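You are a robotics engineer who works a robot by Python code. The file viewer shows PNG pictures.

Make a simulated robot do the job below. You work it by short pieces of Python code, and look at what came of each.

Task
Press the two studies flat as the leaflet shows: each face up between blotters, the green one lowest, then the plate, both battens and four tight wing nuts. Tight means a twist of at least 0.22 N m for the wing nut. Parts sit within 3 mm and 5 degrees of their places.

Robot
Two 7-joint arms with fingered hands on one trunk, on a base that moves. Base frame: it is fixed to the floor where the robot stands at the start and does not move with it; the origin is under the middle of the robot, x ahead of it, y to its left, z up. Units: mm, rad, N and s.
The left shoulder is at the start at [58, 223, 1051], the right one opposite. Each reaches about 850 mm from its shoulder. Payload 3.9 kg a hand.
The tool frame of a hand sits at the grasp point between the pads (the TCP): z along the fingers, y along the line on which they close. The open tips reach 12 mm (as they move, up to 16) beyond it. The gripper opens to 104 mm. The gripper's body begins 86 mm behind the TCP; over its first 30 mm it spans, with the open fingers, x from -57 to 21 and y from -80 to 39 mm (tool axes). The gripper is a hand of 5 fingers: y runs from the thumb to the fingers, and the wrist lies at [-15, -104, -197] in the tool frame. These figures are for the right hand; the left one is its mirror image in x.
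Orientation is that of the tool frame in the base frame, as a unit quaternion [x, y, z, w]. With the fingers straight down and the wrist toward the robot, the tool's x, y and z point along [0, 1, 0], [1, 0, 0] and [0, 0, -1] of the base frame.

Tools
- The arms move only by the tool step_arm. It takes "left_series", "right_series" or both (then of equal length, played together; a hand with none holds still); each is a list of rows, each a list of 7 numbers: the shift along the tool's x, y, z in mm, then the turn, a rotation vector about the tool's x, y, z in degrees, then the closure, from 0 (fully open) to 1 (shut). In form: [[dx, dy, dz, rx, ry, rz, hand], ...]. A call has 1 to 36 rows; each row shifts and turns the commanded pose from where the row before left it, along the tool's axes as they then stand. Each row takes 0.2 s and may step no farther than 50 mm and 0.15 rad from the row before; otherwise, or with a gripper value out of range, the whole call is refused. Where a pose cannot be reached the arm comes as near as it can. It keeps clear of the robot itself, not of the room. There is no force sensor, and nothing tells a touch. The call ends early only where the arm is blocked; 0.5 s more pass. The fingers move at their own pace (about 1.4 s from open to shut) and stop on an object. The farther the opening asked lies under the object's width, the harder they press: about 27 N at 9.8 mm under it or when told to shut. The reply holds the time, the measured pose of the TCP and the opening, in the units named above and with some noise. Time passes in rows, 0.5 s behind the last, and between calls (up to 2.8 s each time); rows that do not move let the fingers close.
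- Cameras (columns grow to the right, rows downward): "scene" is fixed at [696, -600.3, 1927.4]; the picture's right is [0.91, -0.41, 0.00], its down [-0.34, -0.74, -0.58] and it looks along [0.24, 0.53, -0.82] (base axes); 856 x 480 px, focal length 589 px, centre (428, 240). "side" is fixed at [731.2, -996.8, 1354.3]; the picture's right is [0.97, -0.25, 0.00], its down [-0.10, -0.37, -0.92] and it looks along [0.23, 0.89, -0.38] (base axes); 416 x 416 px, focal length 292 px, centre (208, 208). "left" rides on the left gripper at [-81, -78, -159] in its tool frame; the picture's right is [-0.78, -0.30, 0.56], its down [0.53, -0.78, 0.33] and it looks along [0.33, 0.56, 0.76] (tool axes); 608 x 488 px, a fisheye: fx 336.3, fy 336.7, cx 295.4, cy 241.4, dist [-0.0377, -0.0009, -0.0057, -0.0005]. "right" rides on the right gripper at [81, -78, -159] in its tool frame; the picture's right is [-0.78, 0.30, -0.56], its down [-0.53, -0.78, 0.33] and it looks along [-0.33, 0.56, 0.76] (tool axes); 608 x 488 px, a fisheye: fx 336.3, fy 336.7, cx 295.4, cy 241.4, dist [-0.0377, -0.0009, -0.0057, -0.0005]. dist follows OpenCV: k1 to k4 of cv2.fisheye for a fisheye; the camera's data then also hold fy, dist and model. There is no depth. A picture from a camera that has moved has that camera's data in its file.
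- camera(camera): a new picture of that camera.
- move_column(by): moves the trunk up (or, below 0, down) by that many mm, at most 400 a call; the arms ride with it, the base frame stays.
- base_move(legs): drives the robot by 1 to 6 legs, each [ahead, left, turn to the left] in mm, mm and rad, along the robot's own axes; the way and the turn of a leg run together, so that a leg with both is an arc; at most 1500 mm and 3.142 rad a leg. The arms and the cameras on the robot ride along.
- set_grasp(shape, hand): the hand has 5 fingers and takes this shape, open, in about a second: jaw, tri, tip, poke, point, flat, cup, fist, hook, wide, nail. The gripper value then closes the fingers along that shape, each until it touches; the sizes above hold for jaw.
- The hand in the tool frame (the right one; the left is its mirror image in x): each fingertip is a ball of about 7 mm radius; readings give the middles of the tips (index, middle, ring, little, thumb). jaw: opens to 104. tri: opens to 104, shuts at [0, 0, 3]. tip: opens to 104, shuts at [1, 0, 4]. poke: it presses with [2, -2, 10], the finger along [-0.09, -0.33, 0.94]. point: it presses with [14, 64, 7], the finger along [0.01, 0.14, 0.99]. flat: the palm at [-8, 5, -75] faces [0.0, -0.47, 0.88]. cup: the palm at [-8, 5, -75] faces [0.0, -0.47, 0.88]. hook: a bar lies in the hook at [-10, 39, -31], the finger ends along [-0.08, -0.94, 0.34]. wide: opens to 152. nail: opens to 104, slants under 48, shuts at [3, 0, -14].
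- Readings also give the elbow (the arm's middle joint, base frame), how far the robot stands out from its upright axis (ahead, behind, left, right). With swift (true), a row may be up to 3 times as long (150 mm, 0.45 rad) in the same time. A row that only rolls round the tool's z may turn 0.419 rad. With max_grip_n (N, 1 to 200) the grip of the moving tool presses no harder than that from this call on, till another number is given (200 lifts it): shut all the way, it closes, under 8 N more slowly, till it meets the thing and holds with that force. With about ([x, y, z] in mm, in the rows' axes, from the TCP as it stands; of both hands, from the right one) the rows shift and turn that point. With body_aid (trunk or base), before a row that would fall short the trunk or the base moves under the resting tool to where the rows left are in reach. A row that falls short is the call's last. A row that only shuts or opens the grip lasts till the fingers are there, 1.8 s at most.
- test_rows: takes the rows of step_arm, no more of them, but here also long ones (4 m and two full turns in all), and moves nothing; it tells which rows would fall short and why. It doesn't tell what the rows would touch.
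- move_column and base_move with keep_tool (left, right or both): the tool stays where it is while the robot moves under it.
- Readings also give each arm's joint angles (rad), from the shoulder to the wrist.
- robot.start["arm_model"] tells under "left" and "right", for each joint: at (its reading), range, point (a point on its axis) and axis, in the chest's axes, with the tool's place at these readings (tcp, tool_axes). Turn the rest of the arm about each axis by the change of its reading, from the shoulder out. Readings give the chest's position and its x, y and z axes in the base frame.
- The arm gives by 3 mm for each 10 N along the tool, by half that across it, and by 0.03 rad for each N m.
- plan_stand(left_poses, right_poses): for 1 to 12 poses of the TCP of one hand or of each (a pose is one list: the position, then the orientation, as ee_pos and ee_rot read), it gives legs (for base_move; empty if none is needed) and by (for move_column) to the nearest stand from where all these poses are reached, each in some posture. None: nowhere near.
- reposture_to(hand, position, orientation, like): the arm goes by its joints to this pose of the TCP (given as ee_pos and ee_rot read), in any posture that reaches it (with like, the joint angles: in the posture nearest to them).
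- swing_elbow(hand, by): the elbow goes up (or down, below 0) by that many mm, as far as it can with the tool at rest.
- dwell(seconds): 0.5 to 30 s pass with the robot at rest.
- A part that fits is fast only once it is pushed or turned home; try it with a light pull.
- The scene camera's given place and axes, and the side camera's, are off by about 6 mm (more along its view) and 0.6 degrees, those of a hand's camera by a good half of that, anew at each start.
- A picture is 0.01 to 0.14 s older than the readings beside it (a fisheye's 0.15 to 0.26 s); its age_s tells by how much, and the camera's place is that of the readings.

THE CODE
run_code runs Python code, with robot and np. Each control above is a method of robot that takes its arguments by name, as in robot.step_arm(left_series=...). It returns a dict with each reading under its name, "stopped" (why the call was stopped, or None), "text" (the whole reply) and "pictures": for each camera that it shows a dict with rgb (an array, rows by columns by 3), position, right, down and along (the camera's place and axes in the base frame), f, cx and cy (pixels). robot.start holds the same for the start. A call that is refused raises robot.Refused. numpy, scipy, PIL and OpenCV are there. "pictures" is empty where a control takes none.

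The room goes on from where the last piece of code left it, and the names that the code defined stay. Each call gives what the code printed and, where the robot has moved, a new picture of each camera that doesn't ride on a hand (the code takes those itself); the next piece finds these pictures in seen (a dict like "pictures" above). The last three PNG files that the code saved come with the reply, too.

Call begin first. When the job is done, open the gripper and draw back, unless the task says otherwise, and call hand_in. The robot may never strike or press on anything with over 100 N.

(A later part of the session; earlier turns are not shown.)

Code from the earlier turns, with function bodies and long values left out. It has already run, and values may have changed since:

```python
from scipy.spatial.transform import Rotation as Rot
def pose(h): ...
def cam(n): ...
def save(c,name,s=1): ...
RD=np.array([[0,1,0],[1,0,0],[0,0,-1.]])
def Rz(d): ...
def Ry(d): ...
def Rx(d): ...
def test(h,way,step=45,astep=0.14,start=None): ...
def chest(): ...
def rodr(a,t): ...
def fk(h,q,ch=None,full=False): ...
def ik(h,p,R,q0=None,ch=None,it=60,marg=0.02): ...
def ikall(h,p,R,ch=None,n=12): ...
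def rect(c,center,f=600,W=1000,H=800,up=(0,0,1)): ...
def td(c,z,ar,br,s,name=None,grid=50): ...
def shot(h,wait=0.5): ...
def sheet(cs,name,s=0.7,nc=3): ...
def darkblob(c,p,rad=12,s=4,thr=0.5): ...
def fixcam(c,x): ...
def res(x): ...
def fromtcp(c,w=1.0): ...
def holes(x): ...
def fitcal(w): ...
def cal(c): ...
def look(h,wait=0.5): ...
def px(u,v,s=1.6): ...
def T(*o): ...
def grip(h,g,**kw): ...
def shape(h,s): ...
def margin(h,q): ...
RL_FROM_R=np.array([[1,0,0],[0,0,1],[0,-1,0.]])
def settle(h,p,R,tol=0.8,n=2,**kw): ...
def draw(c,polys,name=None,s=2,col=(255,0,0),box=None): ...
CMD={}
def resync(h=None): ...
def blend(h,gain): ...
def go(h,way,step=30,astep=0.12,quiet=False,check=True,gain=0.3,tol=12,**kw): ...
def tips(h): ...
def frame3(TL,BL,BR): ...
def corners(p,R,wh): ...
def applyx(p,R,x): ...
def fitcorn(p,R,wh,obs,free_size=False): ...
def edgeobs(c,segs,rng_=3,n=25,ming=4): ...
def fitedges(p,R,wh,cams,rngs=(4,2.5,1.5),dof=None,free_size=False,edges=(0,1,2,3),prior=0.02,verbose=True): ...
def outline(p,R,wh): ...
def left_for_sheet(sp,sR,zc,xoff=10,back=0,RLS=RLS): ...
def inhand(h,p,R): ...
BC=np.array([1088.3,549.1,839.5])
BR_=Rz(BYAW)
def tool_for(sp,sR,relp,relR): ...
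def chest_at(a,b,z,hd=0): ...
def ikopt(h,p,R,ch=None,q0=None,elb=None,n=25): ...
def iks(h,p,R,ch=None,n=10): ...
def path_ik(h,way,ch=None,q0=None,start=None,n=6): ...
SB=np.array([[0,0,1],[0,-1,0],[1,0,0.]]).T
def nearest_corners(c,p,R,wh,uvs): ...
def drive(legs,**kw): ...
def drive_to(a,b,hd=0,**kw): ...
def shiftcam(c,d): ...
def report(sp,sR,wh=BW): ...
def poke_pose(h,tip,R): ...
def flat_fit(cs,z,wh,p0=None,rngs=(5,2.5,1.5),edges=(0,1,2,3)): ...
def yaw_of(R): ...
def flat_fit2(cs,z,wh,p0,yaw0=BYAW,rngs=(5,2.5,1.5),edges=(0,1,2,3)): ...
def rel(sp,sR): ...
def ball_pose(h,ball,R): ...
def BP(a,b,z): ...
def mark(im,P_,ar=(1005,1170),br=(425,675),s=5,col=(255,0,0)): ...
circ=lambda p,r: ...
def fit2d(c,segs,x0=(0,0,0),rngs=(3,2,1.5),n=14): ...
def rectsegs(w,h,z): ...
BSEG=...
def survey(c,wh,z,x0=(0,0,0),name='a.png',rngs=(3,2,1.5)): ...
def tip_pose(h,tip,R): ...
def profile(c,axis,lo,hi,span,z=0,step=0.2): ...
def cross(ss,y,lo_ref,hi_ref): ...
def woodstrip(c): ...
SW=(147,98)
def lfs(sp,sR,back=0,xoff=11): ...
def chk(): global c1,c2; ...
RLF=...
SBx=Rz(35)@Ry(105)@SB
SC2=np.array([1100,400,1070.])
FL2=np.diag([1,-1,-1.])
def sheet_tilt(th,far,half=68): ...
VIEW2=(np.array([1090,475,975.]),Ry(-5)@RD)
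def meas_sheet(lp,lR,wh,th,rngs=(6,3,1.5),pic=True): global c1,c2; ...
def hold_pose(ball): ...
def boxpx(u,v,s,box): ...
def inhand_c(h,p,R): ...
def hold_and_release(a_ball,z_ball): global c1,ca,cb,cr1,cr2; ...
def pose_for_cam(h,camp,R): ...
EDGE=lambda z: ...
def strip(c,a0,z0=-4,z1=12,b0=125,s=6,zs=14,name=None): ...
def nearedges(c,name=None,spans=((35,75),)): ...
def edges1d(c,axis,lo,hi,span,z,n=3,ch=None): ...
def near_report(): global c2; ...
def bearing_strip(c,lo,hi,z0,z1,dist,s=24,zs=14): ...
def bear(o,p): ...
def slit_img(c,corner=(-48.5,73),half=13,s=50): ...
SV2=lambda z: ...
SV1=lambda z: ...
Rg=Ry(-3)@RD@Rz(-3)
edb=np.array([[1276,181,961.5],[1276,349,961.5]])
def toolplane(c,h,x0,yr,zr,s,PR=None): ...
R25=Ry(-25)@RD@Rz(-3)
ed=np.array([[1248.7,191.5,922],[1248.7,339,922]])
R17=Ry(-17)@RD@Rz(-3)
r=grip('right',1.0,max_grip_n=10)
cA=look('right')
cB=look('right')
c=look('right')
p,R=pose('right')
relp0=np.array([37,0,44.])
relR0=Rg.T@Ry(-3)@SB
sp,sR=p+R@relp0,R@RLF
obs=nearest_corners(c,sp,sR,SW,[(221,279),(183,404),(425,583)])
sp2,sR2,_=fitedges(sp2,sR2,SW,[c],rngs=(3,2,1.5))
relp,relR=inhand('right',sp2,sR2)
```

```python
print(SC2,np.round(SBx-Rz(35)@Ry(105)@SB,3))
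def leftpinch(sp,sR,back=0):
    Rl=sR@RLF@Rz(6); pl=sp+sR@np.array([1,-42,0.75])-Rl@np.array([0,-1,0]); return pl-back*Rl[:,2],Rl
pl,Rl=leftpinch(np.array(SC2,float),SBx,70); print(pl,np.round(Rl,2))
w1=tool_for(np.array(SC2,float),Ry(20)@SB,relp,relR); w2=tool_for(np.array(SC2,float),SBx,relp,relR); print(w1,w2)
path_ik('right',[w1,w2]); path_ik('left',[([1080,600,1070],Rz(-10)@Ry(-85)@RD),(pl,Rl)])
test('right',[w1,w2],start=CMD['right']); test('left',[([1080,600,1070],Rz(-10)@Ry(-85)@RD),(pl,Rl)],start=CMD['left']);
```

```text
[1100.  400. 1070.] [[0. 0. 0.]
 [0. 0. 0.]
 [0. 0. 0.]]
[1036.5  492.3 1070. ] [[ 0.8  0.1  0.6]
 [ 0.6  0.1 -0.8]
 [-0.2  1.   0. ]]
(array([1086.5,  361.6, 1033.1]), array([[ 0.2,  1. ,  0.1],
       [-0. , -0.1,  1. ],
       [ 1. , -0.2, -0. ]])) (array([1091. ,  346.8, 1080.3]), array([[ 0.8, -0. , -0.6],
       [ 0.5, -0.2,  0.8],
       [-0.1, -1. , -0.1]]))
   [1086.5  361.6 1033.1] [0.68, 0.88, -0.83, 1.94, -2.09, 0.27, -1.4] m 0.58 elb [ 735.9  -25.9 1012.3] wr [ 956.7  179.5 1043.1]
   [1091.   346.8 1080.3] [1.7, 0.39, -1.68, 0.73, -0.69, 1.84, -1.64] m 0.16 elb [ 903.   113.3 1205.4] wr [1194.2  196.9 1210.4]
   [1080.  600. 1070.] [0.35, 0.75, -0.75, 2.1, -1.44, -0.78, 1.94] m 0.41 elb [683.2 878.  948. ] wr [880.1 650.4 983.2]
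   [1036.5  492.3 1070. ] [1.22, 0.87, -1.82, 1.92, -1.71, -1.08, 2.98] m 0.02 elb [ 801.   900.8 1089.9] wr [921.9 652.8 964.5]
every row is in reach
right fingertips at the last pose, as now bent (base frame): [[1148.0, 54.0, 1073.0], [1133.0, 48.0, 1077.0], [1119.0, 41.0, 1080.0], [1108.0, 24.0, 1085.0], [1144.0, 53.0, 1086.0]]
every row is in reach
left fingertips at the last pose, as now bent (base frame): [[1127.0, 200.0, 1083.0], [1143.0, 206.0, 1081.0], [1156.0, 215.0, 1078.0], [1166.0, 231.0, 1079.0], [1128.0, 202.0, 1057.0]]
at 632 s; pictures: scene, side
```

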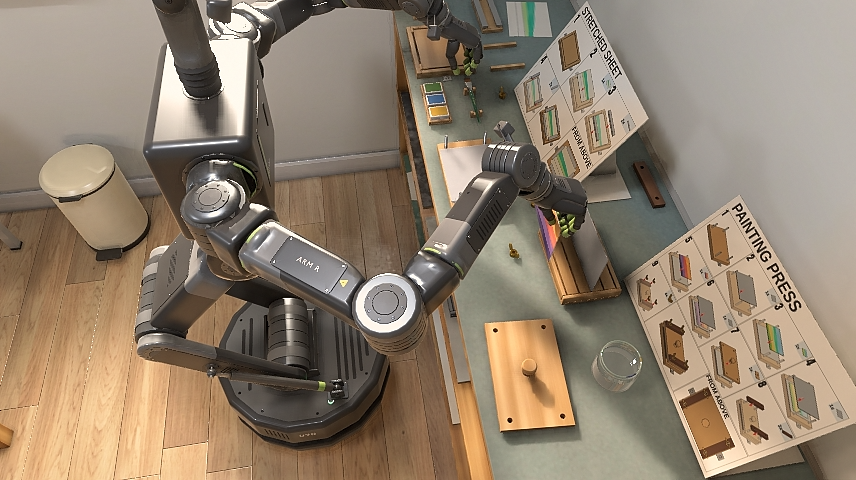

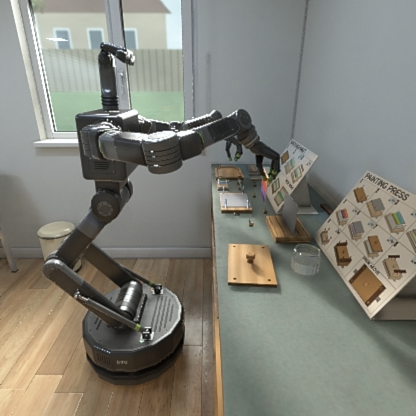

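```python
go('right',[w1,w2],step=25,astep=0.1)
go('left',[([1080,600,1070],Rz(-10)@Ry(-85)@RD,0.7),(pl,Rl)])
c1=look('right'); c2=look('left',0)
p,R=pose('right'); sp,sR=p+R@relp,R@relR
save(np.hstack([draw(c1,[outline(sp,sR,SW)],s=1.6),draw(c2,[outline(sp,sR,SW)],s=1.6)]),'a.png')
```

```text
right at [1092.1  346.5 1079.8] err [ 1.2 -0.2 -0.5] aerr [ 0.1 -0.  -0.2] open 0.2
left at [1036.2  494.1 1069.7] err [-0.4  1.9 -0.3] aerr [-0.   0.1  0.1] open 30.3
at 645 s; pictures: scene, side, a.png
```

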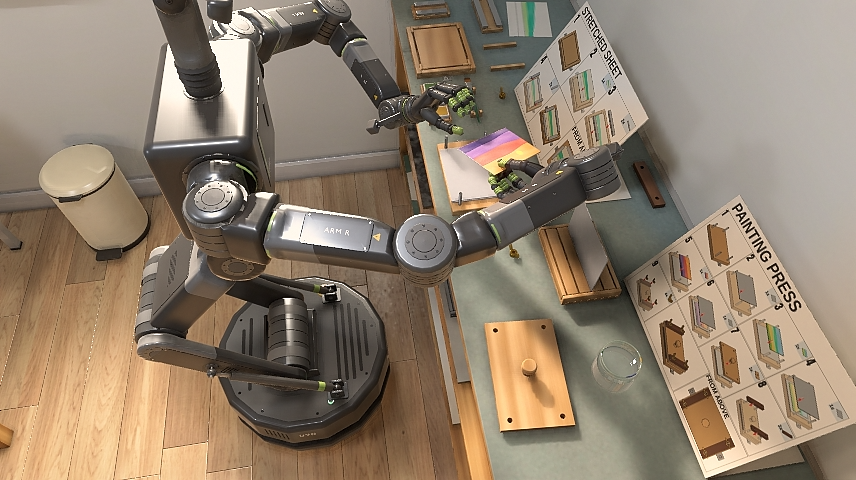

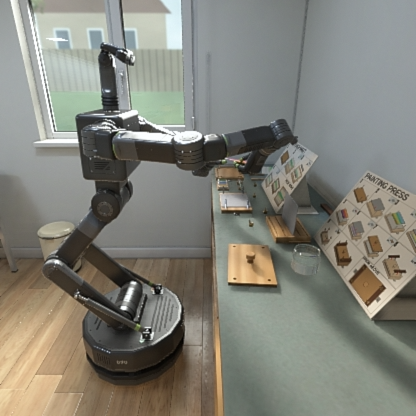

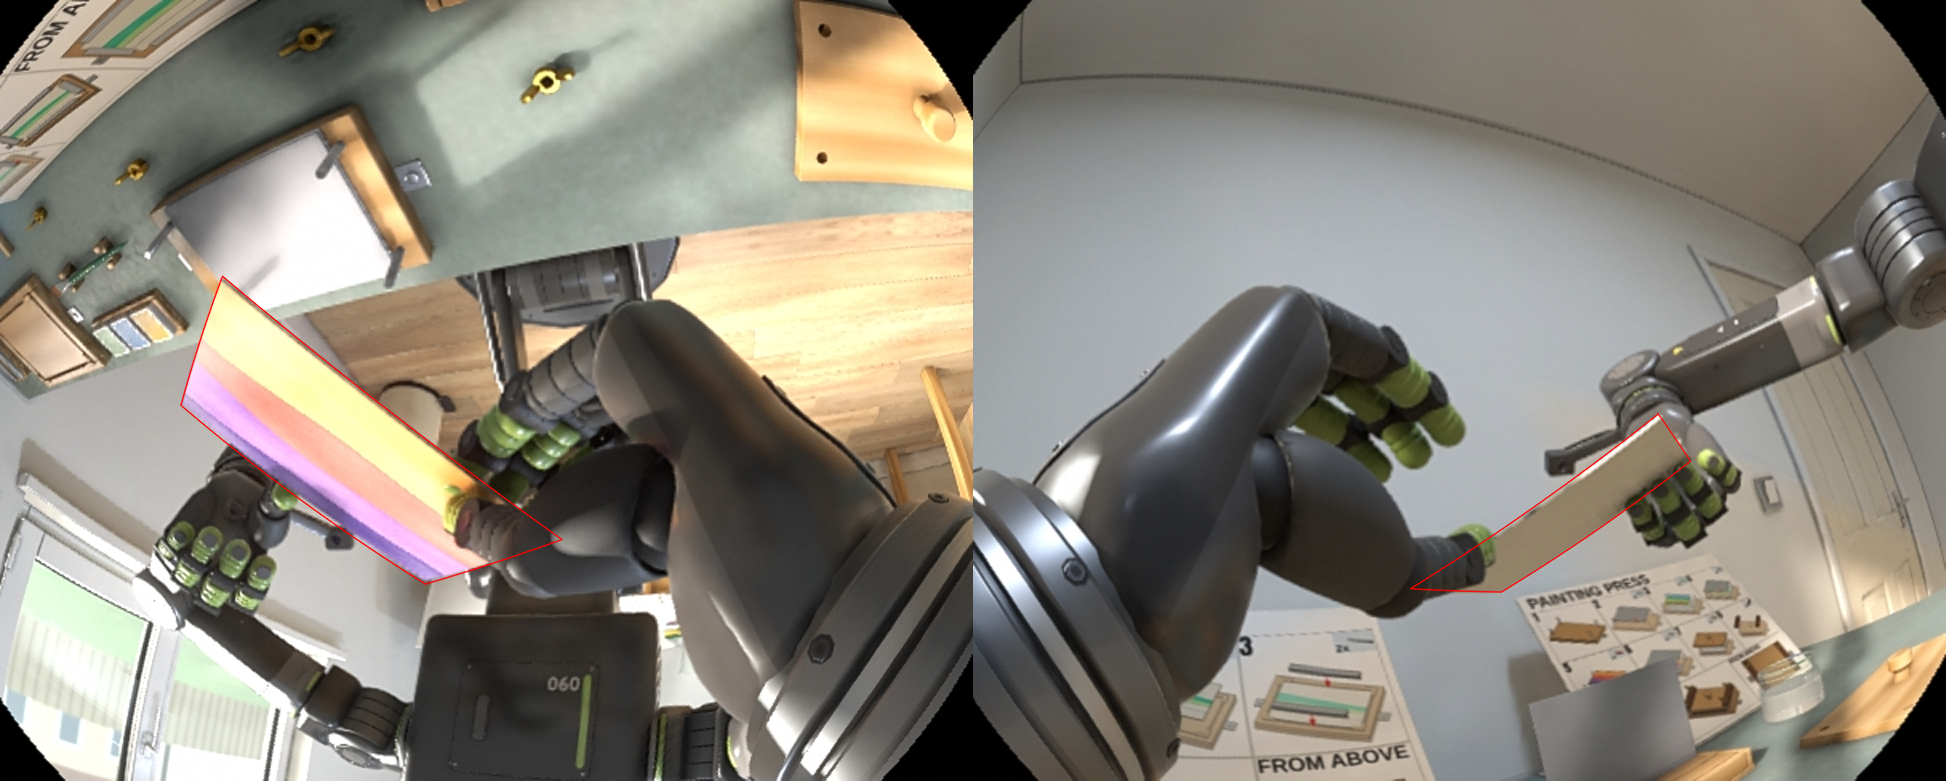

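```python
sp,sR,_=fitedges(sp,sR,SW,[c1,c2],rngs=(3,2,1.5))
print(sp,np.degrees(Rot.from_matrix(SBx.T@sR).as_rotvec()))
pl,Rl=leftpinch(sp,sR,0)
go('left',[(pl-25*Rl[:,2],Rl,0.8)],step=15)
go('left',[(pl,Rl,0.8)],step=8)
c1=look('right'); c2=look('left',0)
save(np.hstack([draw(c1,[outline(sp,sR,SW)],s=2.5,box=(50,150,400,450)),draw(c2,[outline(sp,sR,SW)],s=2.5,box=(200,150,550,450))]),'a.png')
pm,Rm=pose('left'); print('left tips in sheet',np.round((pm+tips('left')@Rm.T-sp)@sR,1))
```

```text
inliers per edge [[20, 15, 21, 25], [20, 14, 7, 13]] med 0.25 size [147.  98.]
[1100.3  400.9 1068.4] [-1.1  0.2  0.2]
left at [1062.8  455.7 1064.6] err [ 0.2 -0.5 -2.5] aerr [ 0.1 -0.   0. ] open 21.6
left at [1075.4  433.8 1068.9] err [-1.5 -2.   1.3] aerr [ 0.1 -0.  -0.1] open 21.6
left tips in sheet [[ -9.5 -37.4 -16.6]
 [  7.7 -37.5 -19.9]
 [ 24.4 -41.6 -22.3]
 [ 38.1 -53.8 -26.1]
 [  0.3 -40.2  17. ]]
at 648 s; pictures: scene, side, a.png
```

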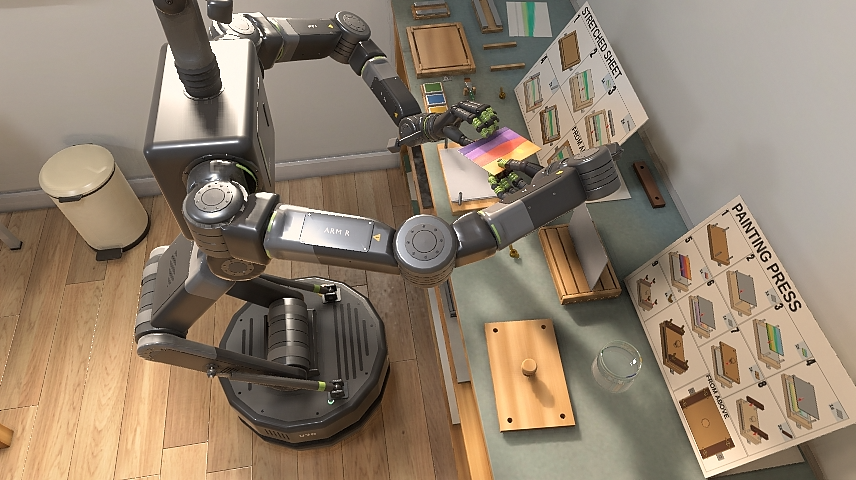

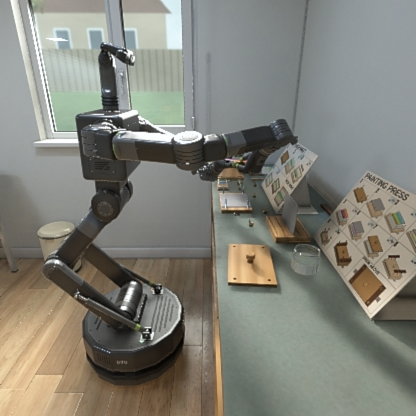

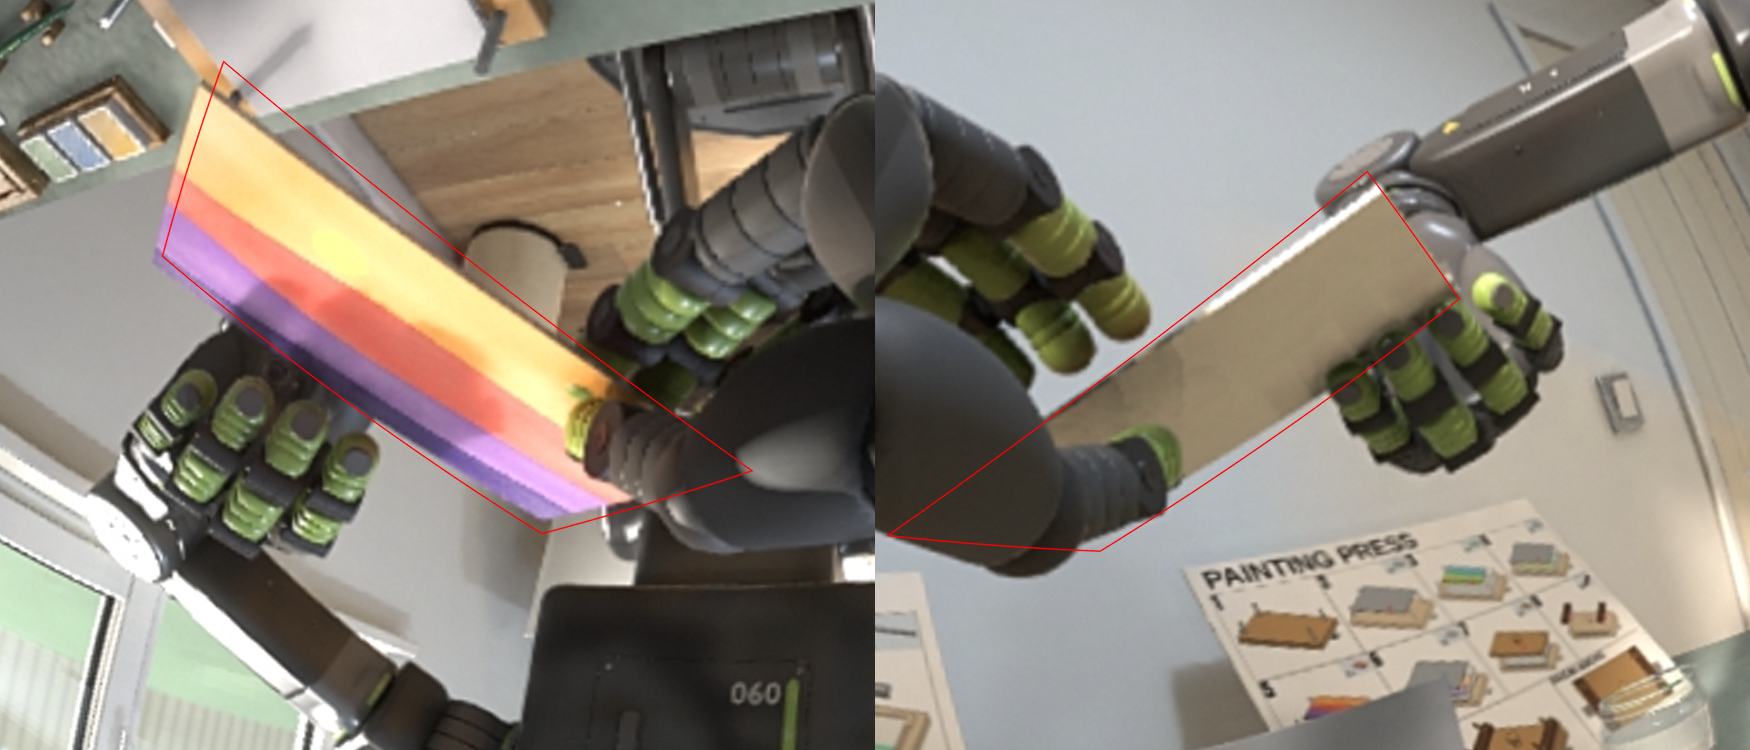

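```python
def P25(u,v,x0,y0): return ((u/2.5+x0)*1.6,(v/2.5+y0)*1.6)
obs=nearest_corners(c1,sp,sR,SW,[P25(202,83,50,150),P25(152,262,50,150),P25(548,522,50,150)])+nearest_corners(c2,sp,sR,SW,[P25(1372-875,178,200,150),P25(1457-875,298,200,150)])
print([o[1] for o in obs])
spn,sRn=fitcorn(sp,sR,SW,obs)
spn,sRn,_=fitedges(spn,sRn,SW,[c1,c2],rngs=(3,2,1.5))
print(sR.T@(spn-sp),np.degrees(Rot.from_matrix(sR.T@sRn).as_rotvec()))
save(np.hstack([draw(c1,[outline(spn,sRn,SW)],s=2.5,box=(50,150,400,450)),draw(c2,[outline(spn,sRn,SW)],s=2.5,box=(200,150,550,450))]),'a.png')
for h in ('left','right'):
    pm,Rm=pose(h); print(h,'tips in sheet',np.round((pm+tips(h)@Rm.T-spn)@sRn,1))
```

```text
[0, 3, 2, 2, 1]
corner rms 0.86 size [147.  98.]
inliers per edge [[20, 14, 20, 24], [16, 0, 10, 1]] med 0.17 size [147.  98.]
[ 0.7 -1.1 -1.4] [-2.2  3.4  0.4]
left tips in sheet [[ -9.5 -35.6 -17.2]
 [  7.9 -35.7 -19.4]
 [ 24.7 -39.8 -21. ]
 [ 38.5 -52.  -24.5]
 [ -1.7 -39.8  16.8]]
right tips in sheet [[-31.2  36.9   6.1]
 [-48.8  35.8   7.5]
 [-67.1  40.1   8.1]
 [-83.   51.8   4. ]
 [-39.3  36.8  -5.9]]
at 648 s; pictures: a.png
```

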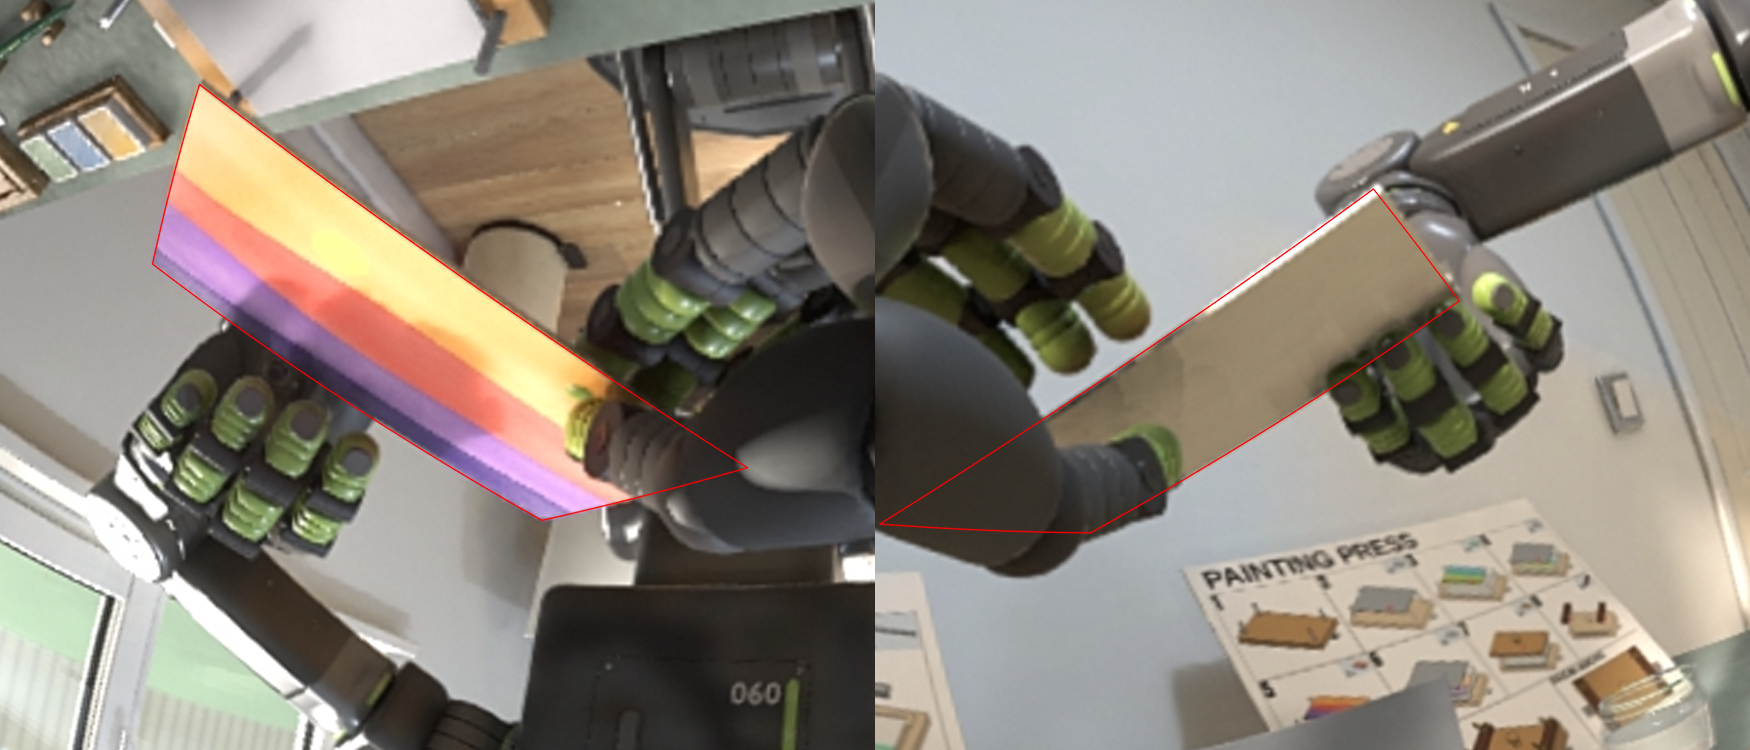

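```python
sp,sR=spn,sRn
pl,Rl=leftpinch(sp,sR,0)
go('left',[(pl,Rl,0.8,2)])
r=grip('left',1.0,max_grip_n=10); print(r['left_opening'])
c1=look('right'); c2=look('left',0)
sp,sR,_=fitedges(sp,sR,SW,[c1,c2],rngs=(4,2,1.5))
save(np.hstack([draw(c1,[outline(sp,sR,SW)],s=2.5,box=(50,150,400,450)),draw(c2,[outline(sp,sR,SW)],s=2.5,box=(200,150,550,450))]),'a.png')
for h in ('left','right'):
    pm,Rm=pose(h); print(h,'tips in sheet',np.round((pm+tips(h)@Rm.T-sp)@sR,1))
```

```text
left at [1076.   438.8 1066.4] err [-1.   1.6 -0.8] aerr [-0.1  0.1 -0.3] open 21.6
0.0
inliers per edge [[9, 15, 9, 25], [4, 14, 10, 1]] med 0.3 size [147.  98.]
left tips in sheet [[ -6.6 -41.4  -5.3]
 [ 10.7 -40.8  -4.1]
 [ 28.2 -46.   -5. ]
 [ 42.  -57.   -6.9]
 [  1.8 -41.9   6.2]]
right tips in sheet [[-29.9  35.2   6. ]
 [-47.8  35.8   8. ]
 [-65.4  38.6   6.8]
 [-81.7  50.1   5.8]
 [-38.6  34.7  -5.6]]
at 651 s; pictures: scene, side, a.png
```

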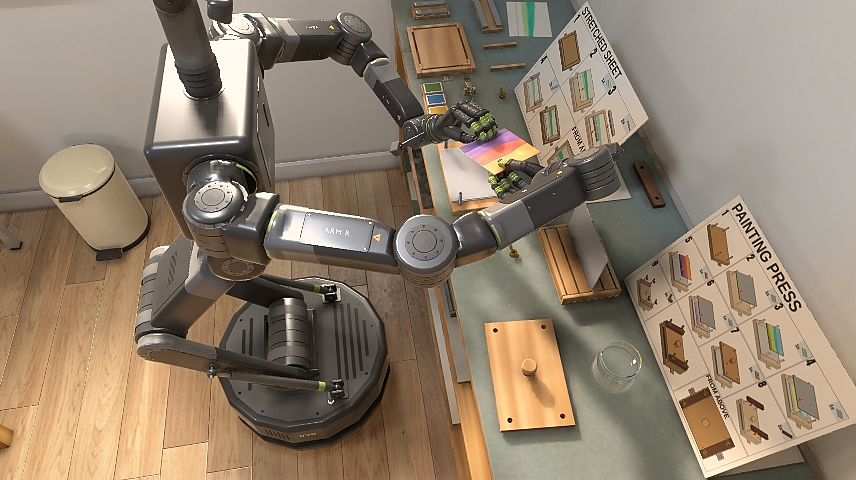

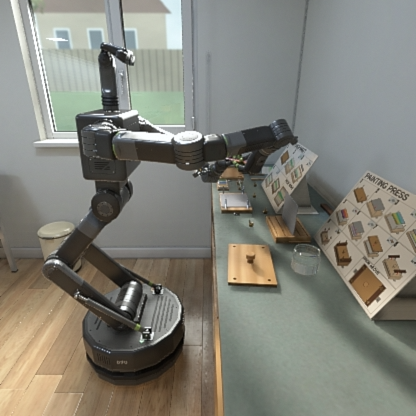

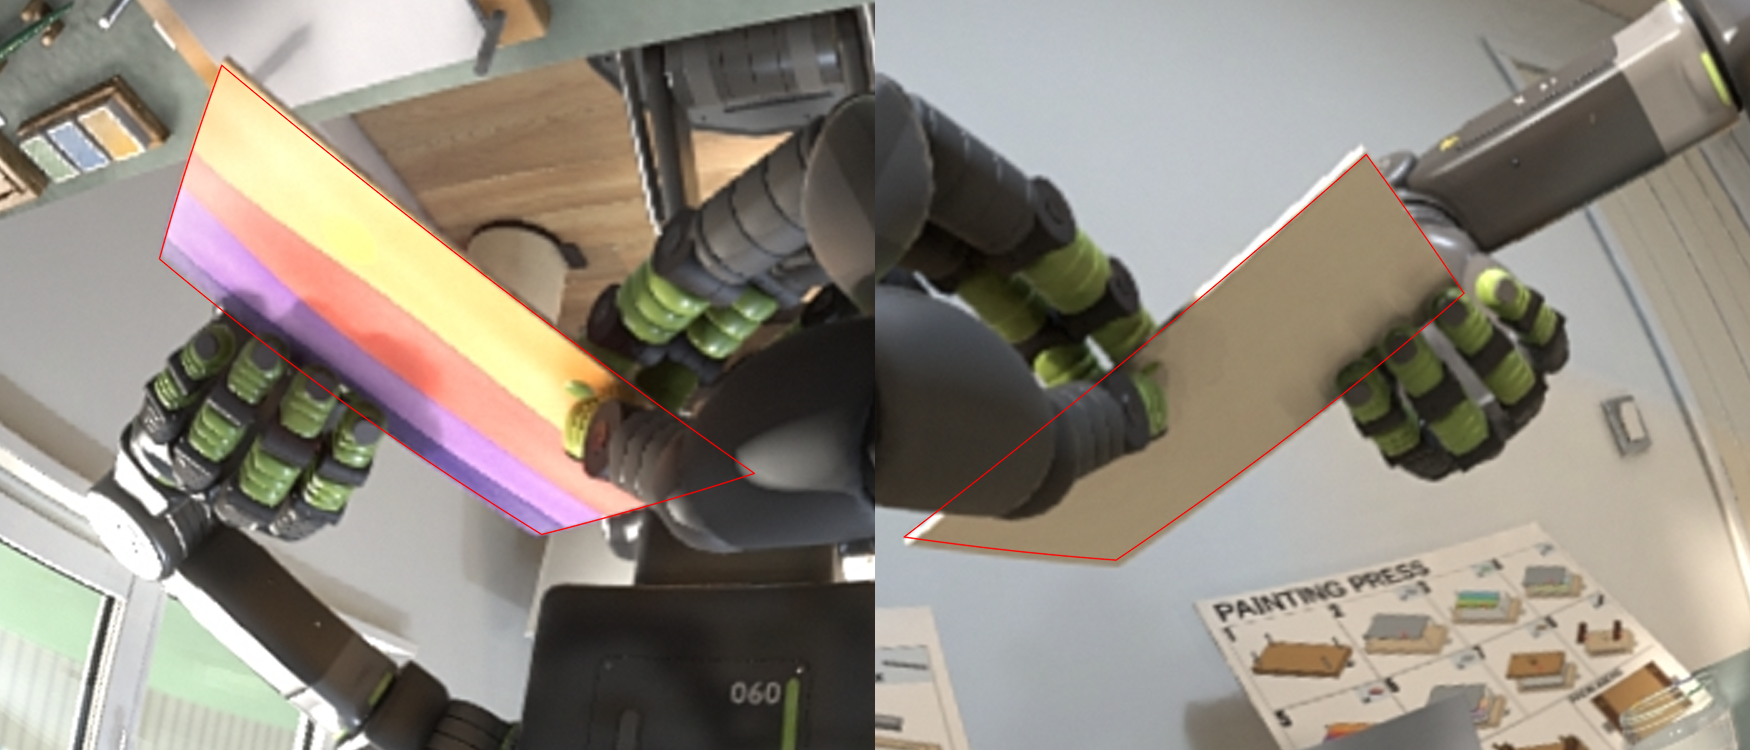

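```python
lp,lR=inhand('left',sp+1.5*sR[:,2],sR@FL2)
grip('right',0.75)
c2=look('left')
p,R=CMD['left']; go('left',(p-80*R[:,2],R),step=15)
c1=look('right'); c3=look('left',0)
p,R=pose('left'); s_,sR_=p+R@lp,R@lR
save(np.hstack([draw(c2,[outline(sp,sR,SW)],s=2.5,box=(200,150,550,450)),draw(c3,[outline(s_,sR_,SW)],s=2.5,box=(200,150,550,450))]),'a.png')
```

```text
left at [1031.8  503.9 1063.3] err [1.  0.9 1. ] aerr [-0.2  0.2 -0.2] open 0.0
at 656 s; pictures: scene, side, a.png
```

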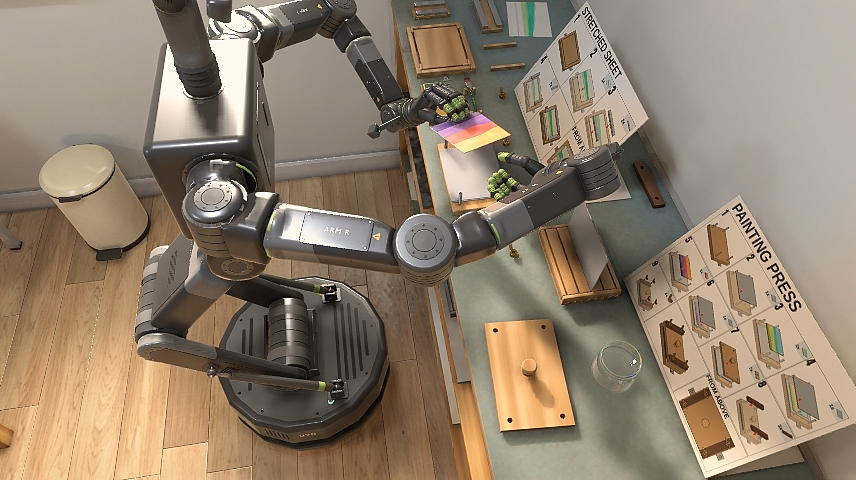

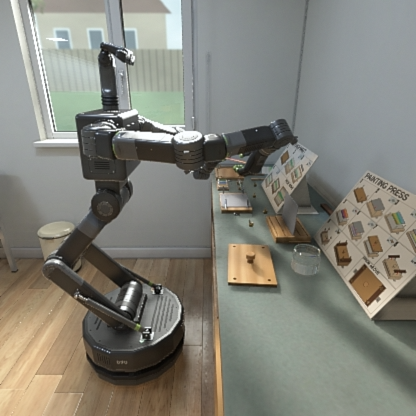

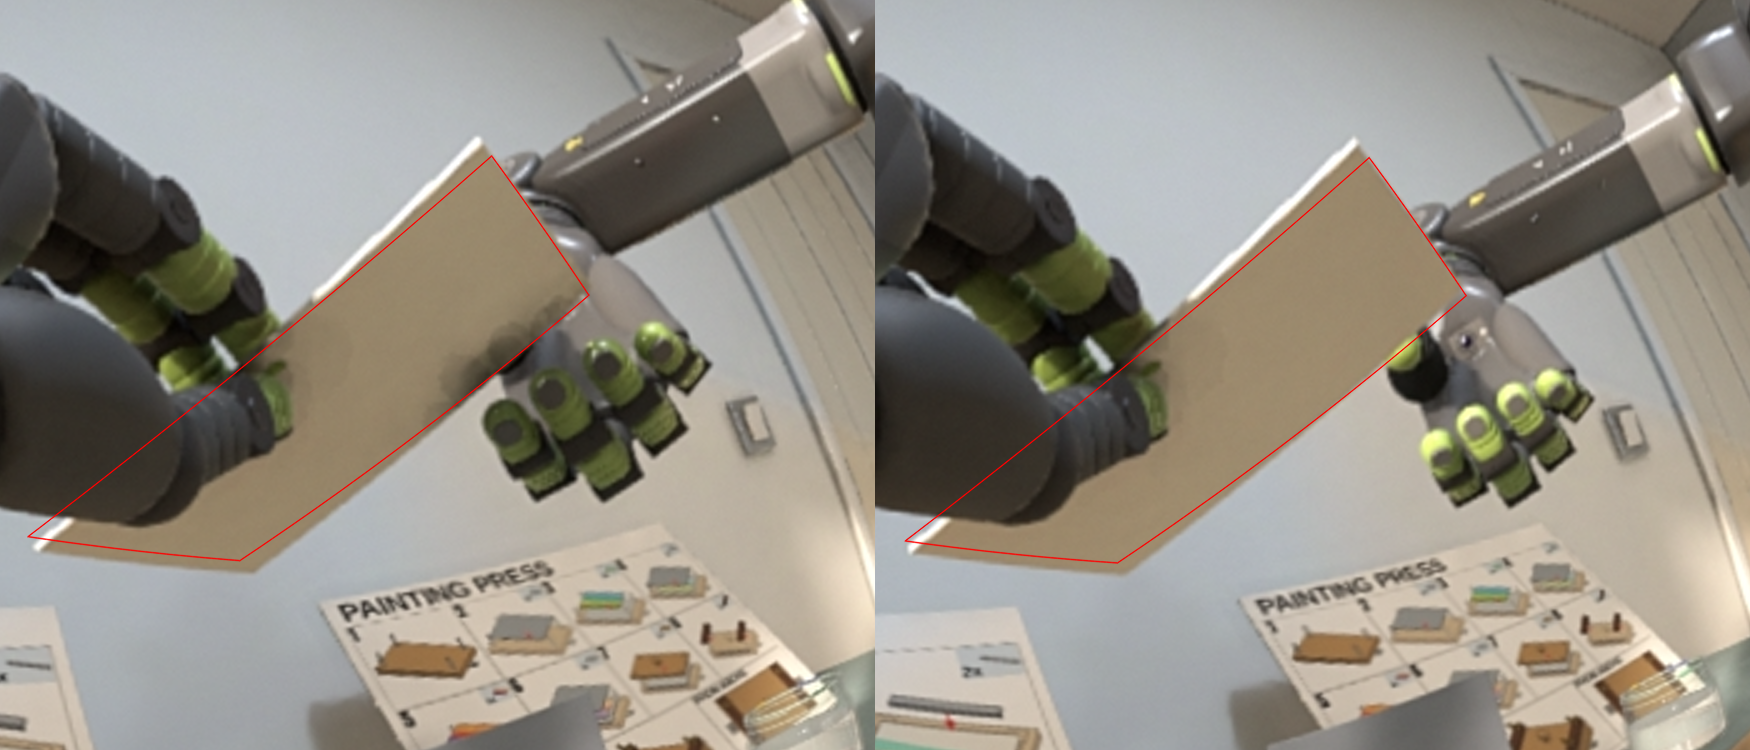

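```python
obs=nearest_corners(c3,s_,sR_,SW,[P25(1358-875,146,200,150),P25(1466-875,297,200,150),P25(1123-875,575,200,150),P25(912-875,554,200,150)])
s_,sR_=fitcorn(s_,sR_,SW,obs)
s_,sR_,_=fitedges(s_,sR_,SW,[c3],rngs=(2,1.5))
lp,lR=inhand('left',s_,sR_); print(lp,np.round(lR,2))
go('right',[([1070,270,1080],Rz(10)@Ry(90)@SB@RL_FROM_R.T),([1090,250,1070],Ry(20)@SB@RL_FROM_R.T),([1090,240,1040],RD)])
FARS=BP(49,0,5.7)
w=[tool_for(*sheet_tilt(20,FARS+[0,0,130],49),lp,lR),tool_for(*sheet_tilt(22,FARS+[0,0,50],49),lp,lR)]
print(w)
go('left',w,step=20,astep=0.1)
grip('right',1.0,max_grip_n=200)
go('right',[([1090,400,1000],VIEW2[1]),VIEW2])
sp,sR=meas_sheet(lp,lR,SW,1.5)
```

```text
corner rms 0.75 size [147.  98.]
inliers per edge [[14, 22, 24, 25]] med 0.14 size [147.  98.]
[-2.1 -2.6 44.5] [[ 1.   0.   0.2]
 [-0.2  0.1  1. ]
 [ 0.  -1.   0.1]]
right at [1090.1  240.6 1040. ] err [ 0.1  0.6 -0. ] aerr [-0.1  0.1 -0.4] open 23.7
[(array([1049.6,  549.9, 1007.9]), array([[ 0. ,  0.3,  1. ],
       [ 1. , -0.2,  0. ],
       [ 0.2,  0.9, -0.3]])), (array([1050.8,  549.9,  930.9]), array([[ 0.1,  0.3,  0.9],
       [ 1. , -0.2,  0. ],
       [ 0.2,  0.9, -0.3]]))]
left at [1050.8  549.3  929.7] err [ 0.  -0.6 -1.2] aerr [0.2 0.  0.1] open 0.0
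right at [1089.2  474.8  975.3] err [-0.8 -0.2  0.3] aerr [-0.2  0.1 -0. ] open 0.0
inliers per edge [[12, 23, 25, 23], [6, 19, 17, 25]] med 0.16 size [147.  98.]
sheet corners rel. base (a,b,z): [[-45.6, 73.4, 92.2], [-39.0, -73.5, 92.9], [51.7, -69.6, 56.0], [45.1, 77.2, 55.3]]
at 670 s; pictures: scene, side, a.png
```

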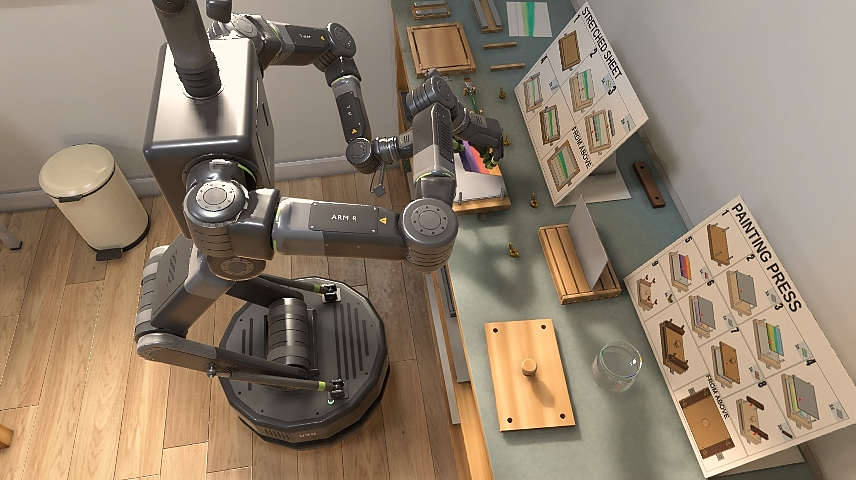

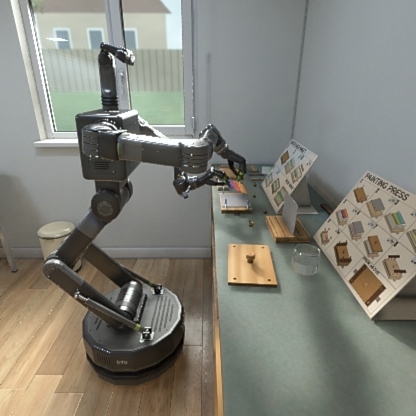

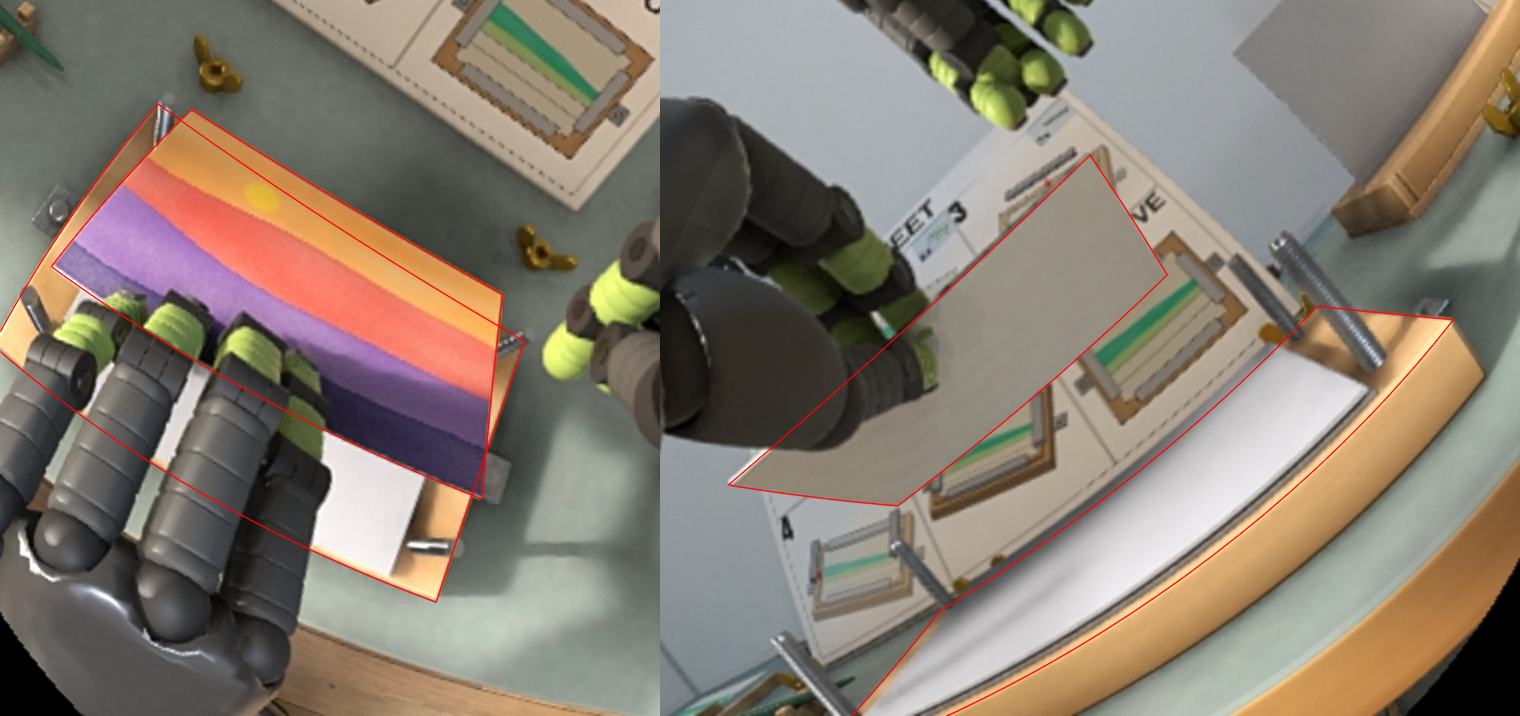

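```python
lp,lR=inhand_c('left',sp,sR)
go('left',tool_for(*sheet_tilt(22,FARS+[0,0,20],49),lp,lR),step=10)
sp,sR=meas_sheet(lp,lR,SW,1.5,rngs=(4,2,1.5),pic=False); lp,lR=inhand_c('left',sp,sR)
go('left',tool_for(*sheet_tilt(22,FARS+[0,0,5],49),lp,lR),step=5)
sp,sR=meas_sheet(lp,lR,SW,1.5,rngs=(3,2,1.5)); lp,lR=inhand_c('left',sp,sR)
pm,Rm=pose('left'); print('left tips rel base',np.round((pm+tips('left')@Rm.T-BC)@BR_,1)); print('tips in sheet',np.round((pm+tips('left')@Rm.T-sp)@sR,1))
print('base fit',fit2d(c1,BSEG))
```

```text
left at [1050.6  549.5  900.7] err [-0.5 -0.4  0.2] aerr [-0.3 -0.  -0.1] open 0.0
inliers per edge [[10, 24, 25, 22], [11, 16, 22, 24]] med 0.16 size [147.  98.]
sheet corners rel. base (a,b,z): [[-39.4, 72.8, 61.2], [-45.6, -74.1, 63.8], [45.0, -78.6, 26.8], [51.2, 68.2, 24.1]]
left at [1051.1  548.8  885.8] err [-0.1 -1.5  0.4] aerr [-0.1  0.1  0.2] open 0.0
inliers per edge [[8, 25, 25, 19], [4, 21, 19, 21]] med 0.22 size [147.  98.]
sheet corners rel. base (a,b,z): [[-43.5, 72.6, 49.4], [-39.8, -74.3, 46.8], [50.6, -71.4, 9.3], [47.0, 75.6, 11.9]]
left tips rel base [[-31.3  -8.2  49.4]
 [-32.5   9.6  51.5]
 [-35.5  26.9  53.5]
 [-45.1  40.   61.2]
 [-36.3   1.7  39.6]]
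tips in sheet [[-7.6 40.2  5.2]
 [10.2 41.5  6.5]
 [27.7 44.6  7.2]
 [41.2 55.9 10.5]
 [ 2.3 40.7 -5.8]]
base fit (array([1. , 0.4, 0.2]), [0.1, -0.1, 0.6, -0.8, -0.4, 0.3])
at 674 s; pictures: scene, side, a.png
```

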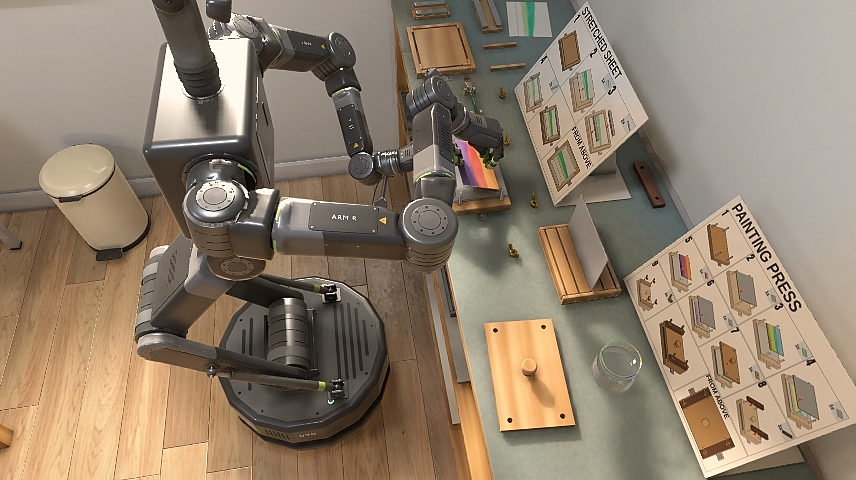

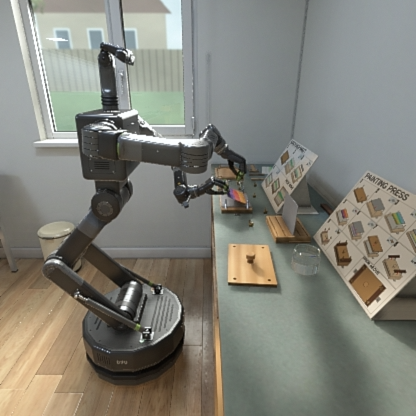

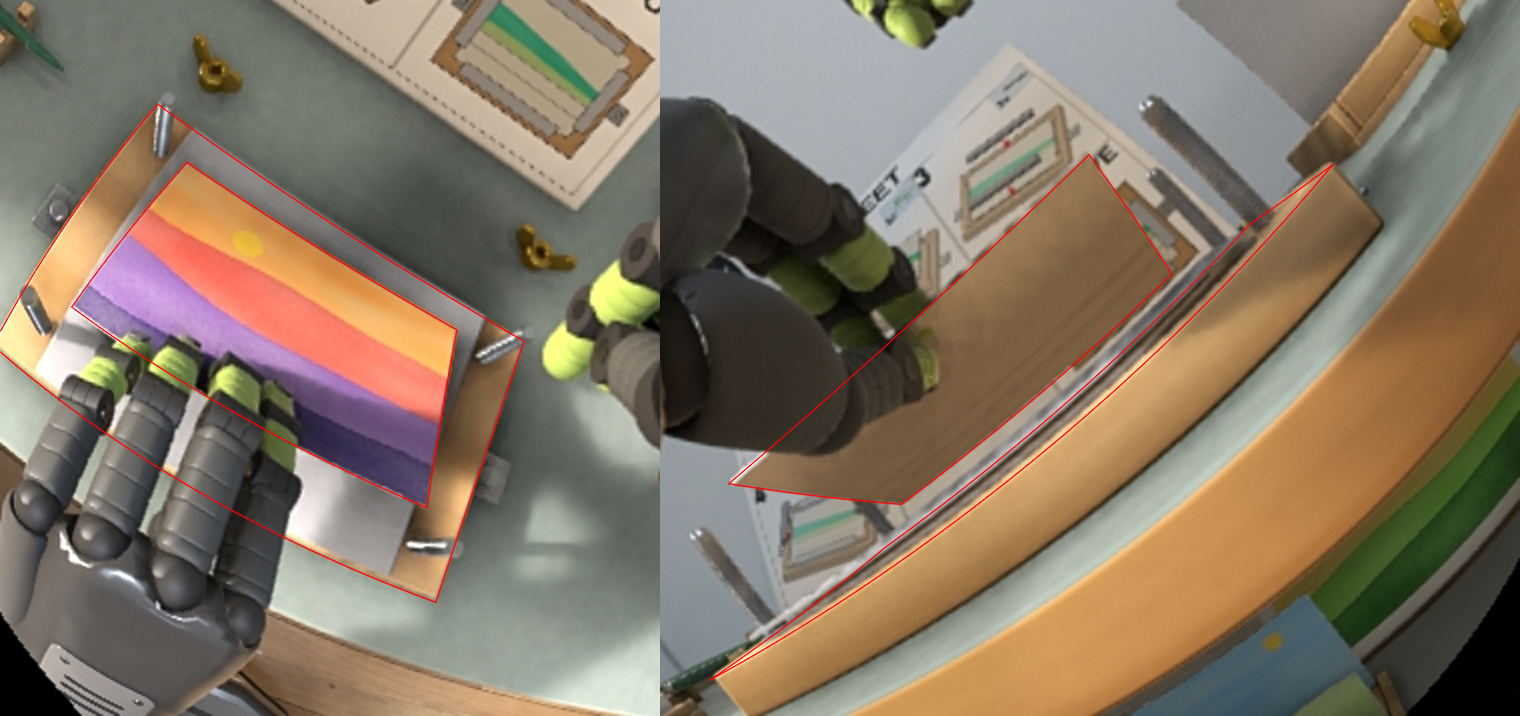

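```python
res=[]
for i in range(4):
    sp,sR=meas_sheet(lp,lR,SW,1.5,rngs=(3,2,1.5),pic=False); res.append((sp,sR))
    pm,Rm=pose('left'); print(np.round(tips('left')[[0,1,2,4]],1).tolist())
```

```text
inliers per edge [[11, 25, 25, 19], [3, 22, 21, 22]] med 0.2 size [147.  98.]
sheet corners rel. base (a,b,z): [[-43.7, 72.3, 49.5], [-39.8, -74.6, 46.6], [50.8, -71.4, 9.3], [46.9, 75.5, 12.2]]
[[-7.1, 6.4, 4.4], [10.6, 4.0, 2.9], [27.8, 1.1, -0.3], [0.2, -6.4, 3.1]]
inliers per edge [[7, 25, 25, 19], [3, 18, 23, 21]] med 0.22 size [147.  98.]
sheet corners rel. base (a,b,z): [[-43.6, 72.5, 49.4], [-39.7, -74.4, 46.7], [50.8, -71.3, 9.3], [47.0, 75.6, 12.1]]
[[-7.1, 6.4, 4.4], [10.6, 4.0, 2.9], [27.8, 1.1, -0.3], [0.2, -6.4, 3.1]]
inliers per edge [[10, 25, 25, 21], [3, 20, 21, 21]] med 0.21 size [147.  98.]
sheet corners rel. base (a,b,z): [[-43.6, 72.5, 49.4], [-39.8, -74.4, 46.7], [50.8, -71.4, 9.3], [46.9, 75.6, 12.1]]
[[-7.1, 6.4, 4.4], [10.6, 4.0, 2.9], [27.8, 1.1, -0.3], [0.2, -6.4, 3.1]]
inliers per edge [[8, 25, 25, 20], [3, 19, 21, 21]] med 0.2 size [147.  98.]
sheet corners rel. base (a,b,z): [[-43.6, 72.4, 49.5], [-39.6, -74.5, 46.7], [50.9, -71.3, 9.3], [46.9, 75.6, 12.0]]
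[[-7.1, 6.4, 4.4], [10.6, 4.0, 2.9], [27.8, 1.1, -0.3], [0.2, -6.4, 3.1]]
at 676 s; pictures: scene, side
```

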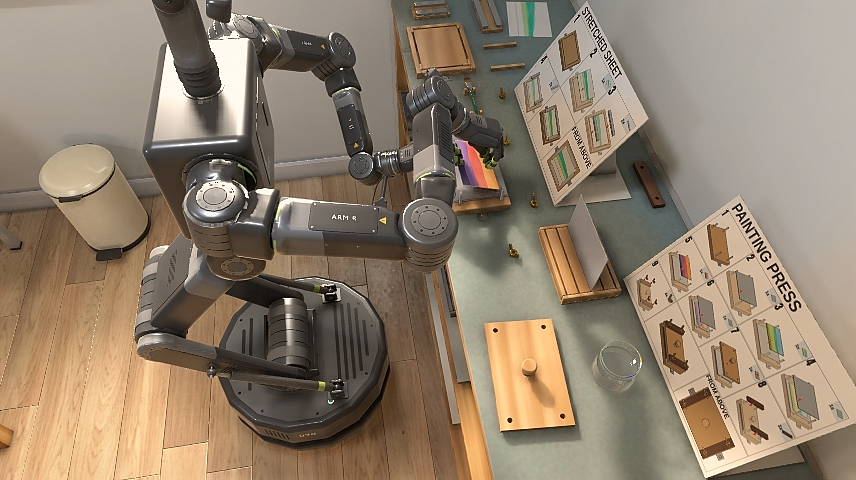

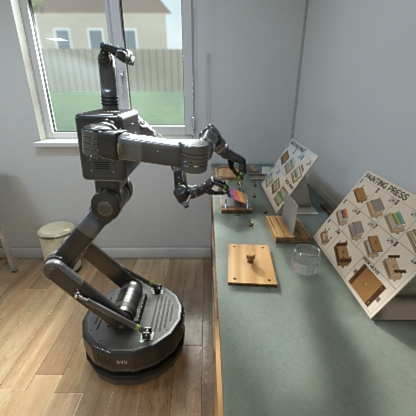

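```python
lp,lR=inhand_c('left',sp,sR)
FARS=BP(49.5,0.2,5.7)
go('left',[tool_for(*sheet_tilt(22,FARS+[0,0,4],49),lp,lR)+(None,4)],gain=0)
sp,sR=meas_sheet(lp,lR,SW,1.5,rngs=(3,2,1.5),pic=False)
print('base fit',fit2d(c1,BSEG))
```

```text
left at [1052.9  550.8  885.6] err [1.4 0.4 1.5] aerr [ 0.2 -0.2  0.1] open 0.0
inliers per edge [[8, 25, 25, 19], [12, 21, 21, 22]] med 0.25 size [147.  98.]
sheet corners rel. base (a,b,z): [[-39.9, 74.6, 48.2], [-42.1, -72.4, 48.5], [48.7, -73.8, 11.8], [50.9, 73.2, 11.4]]
base fit (array([1. , 0.4, 0.1]), [0.1, -0.2, 0.7, -0.6, -0.3, 0.3])
at 678 s; pictures: scene, side
```

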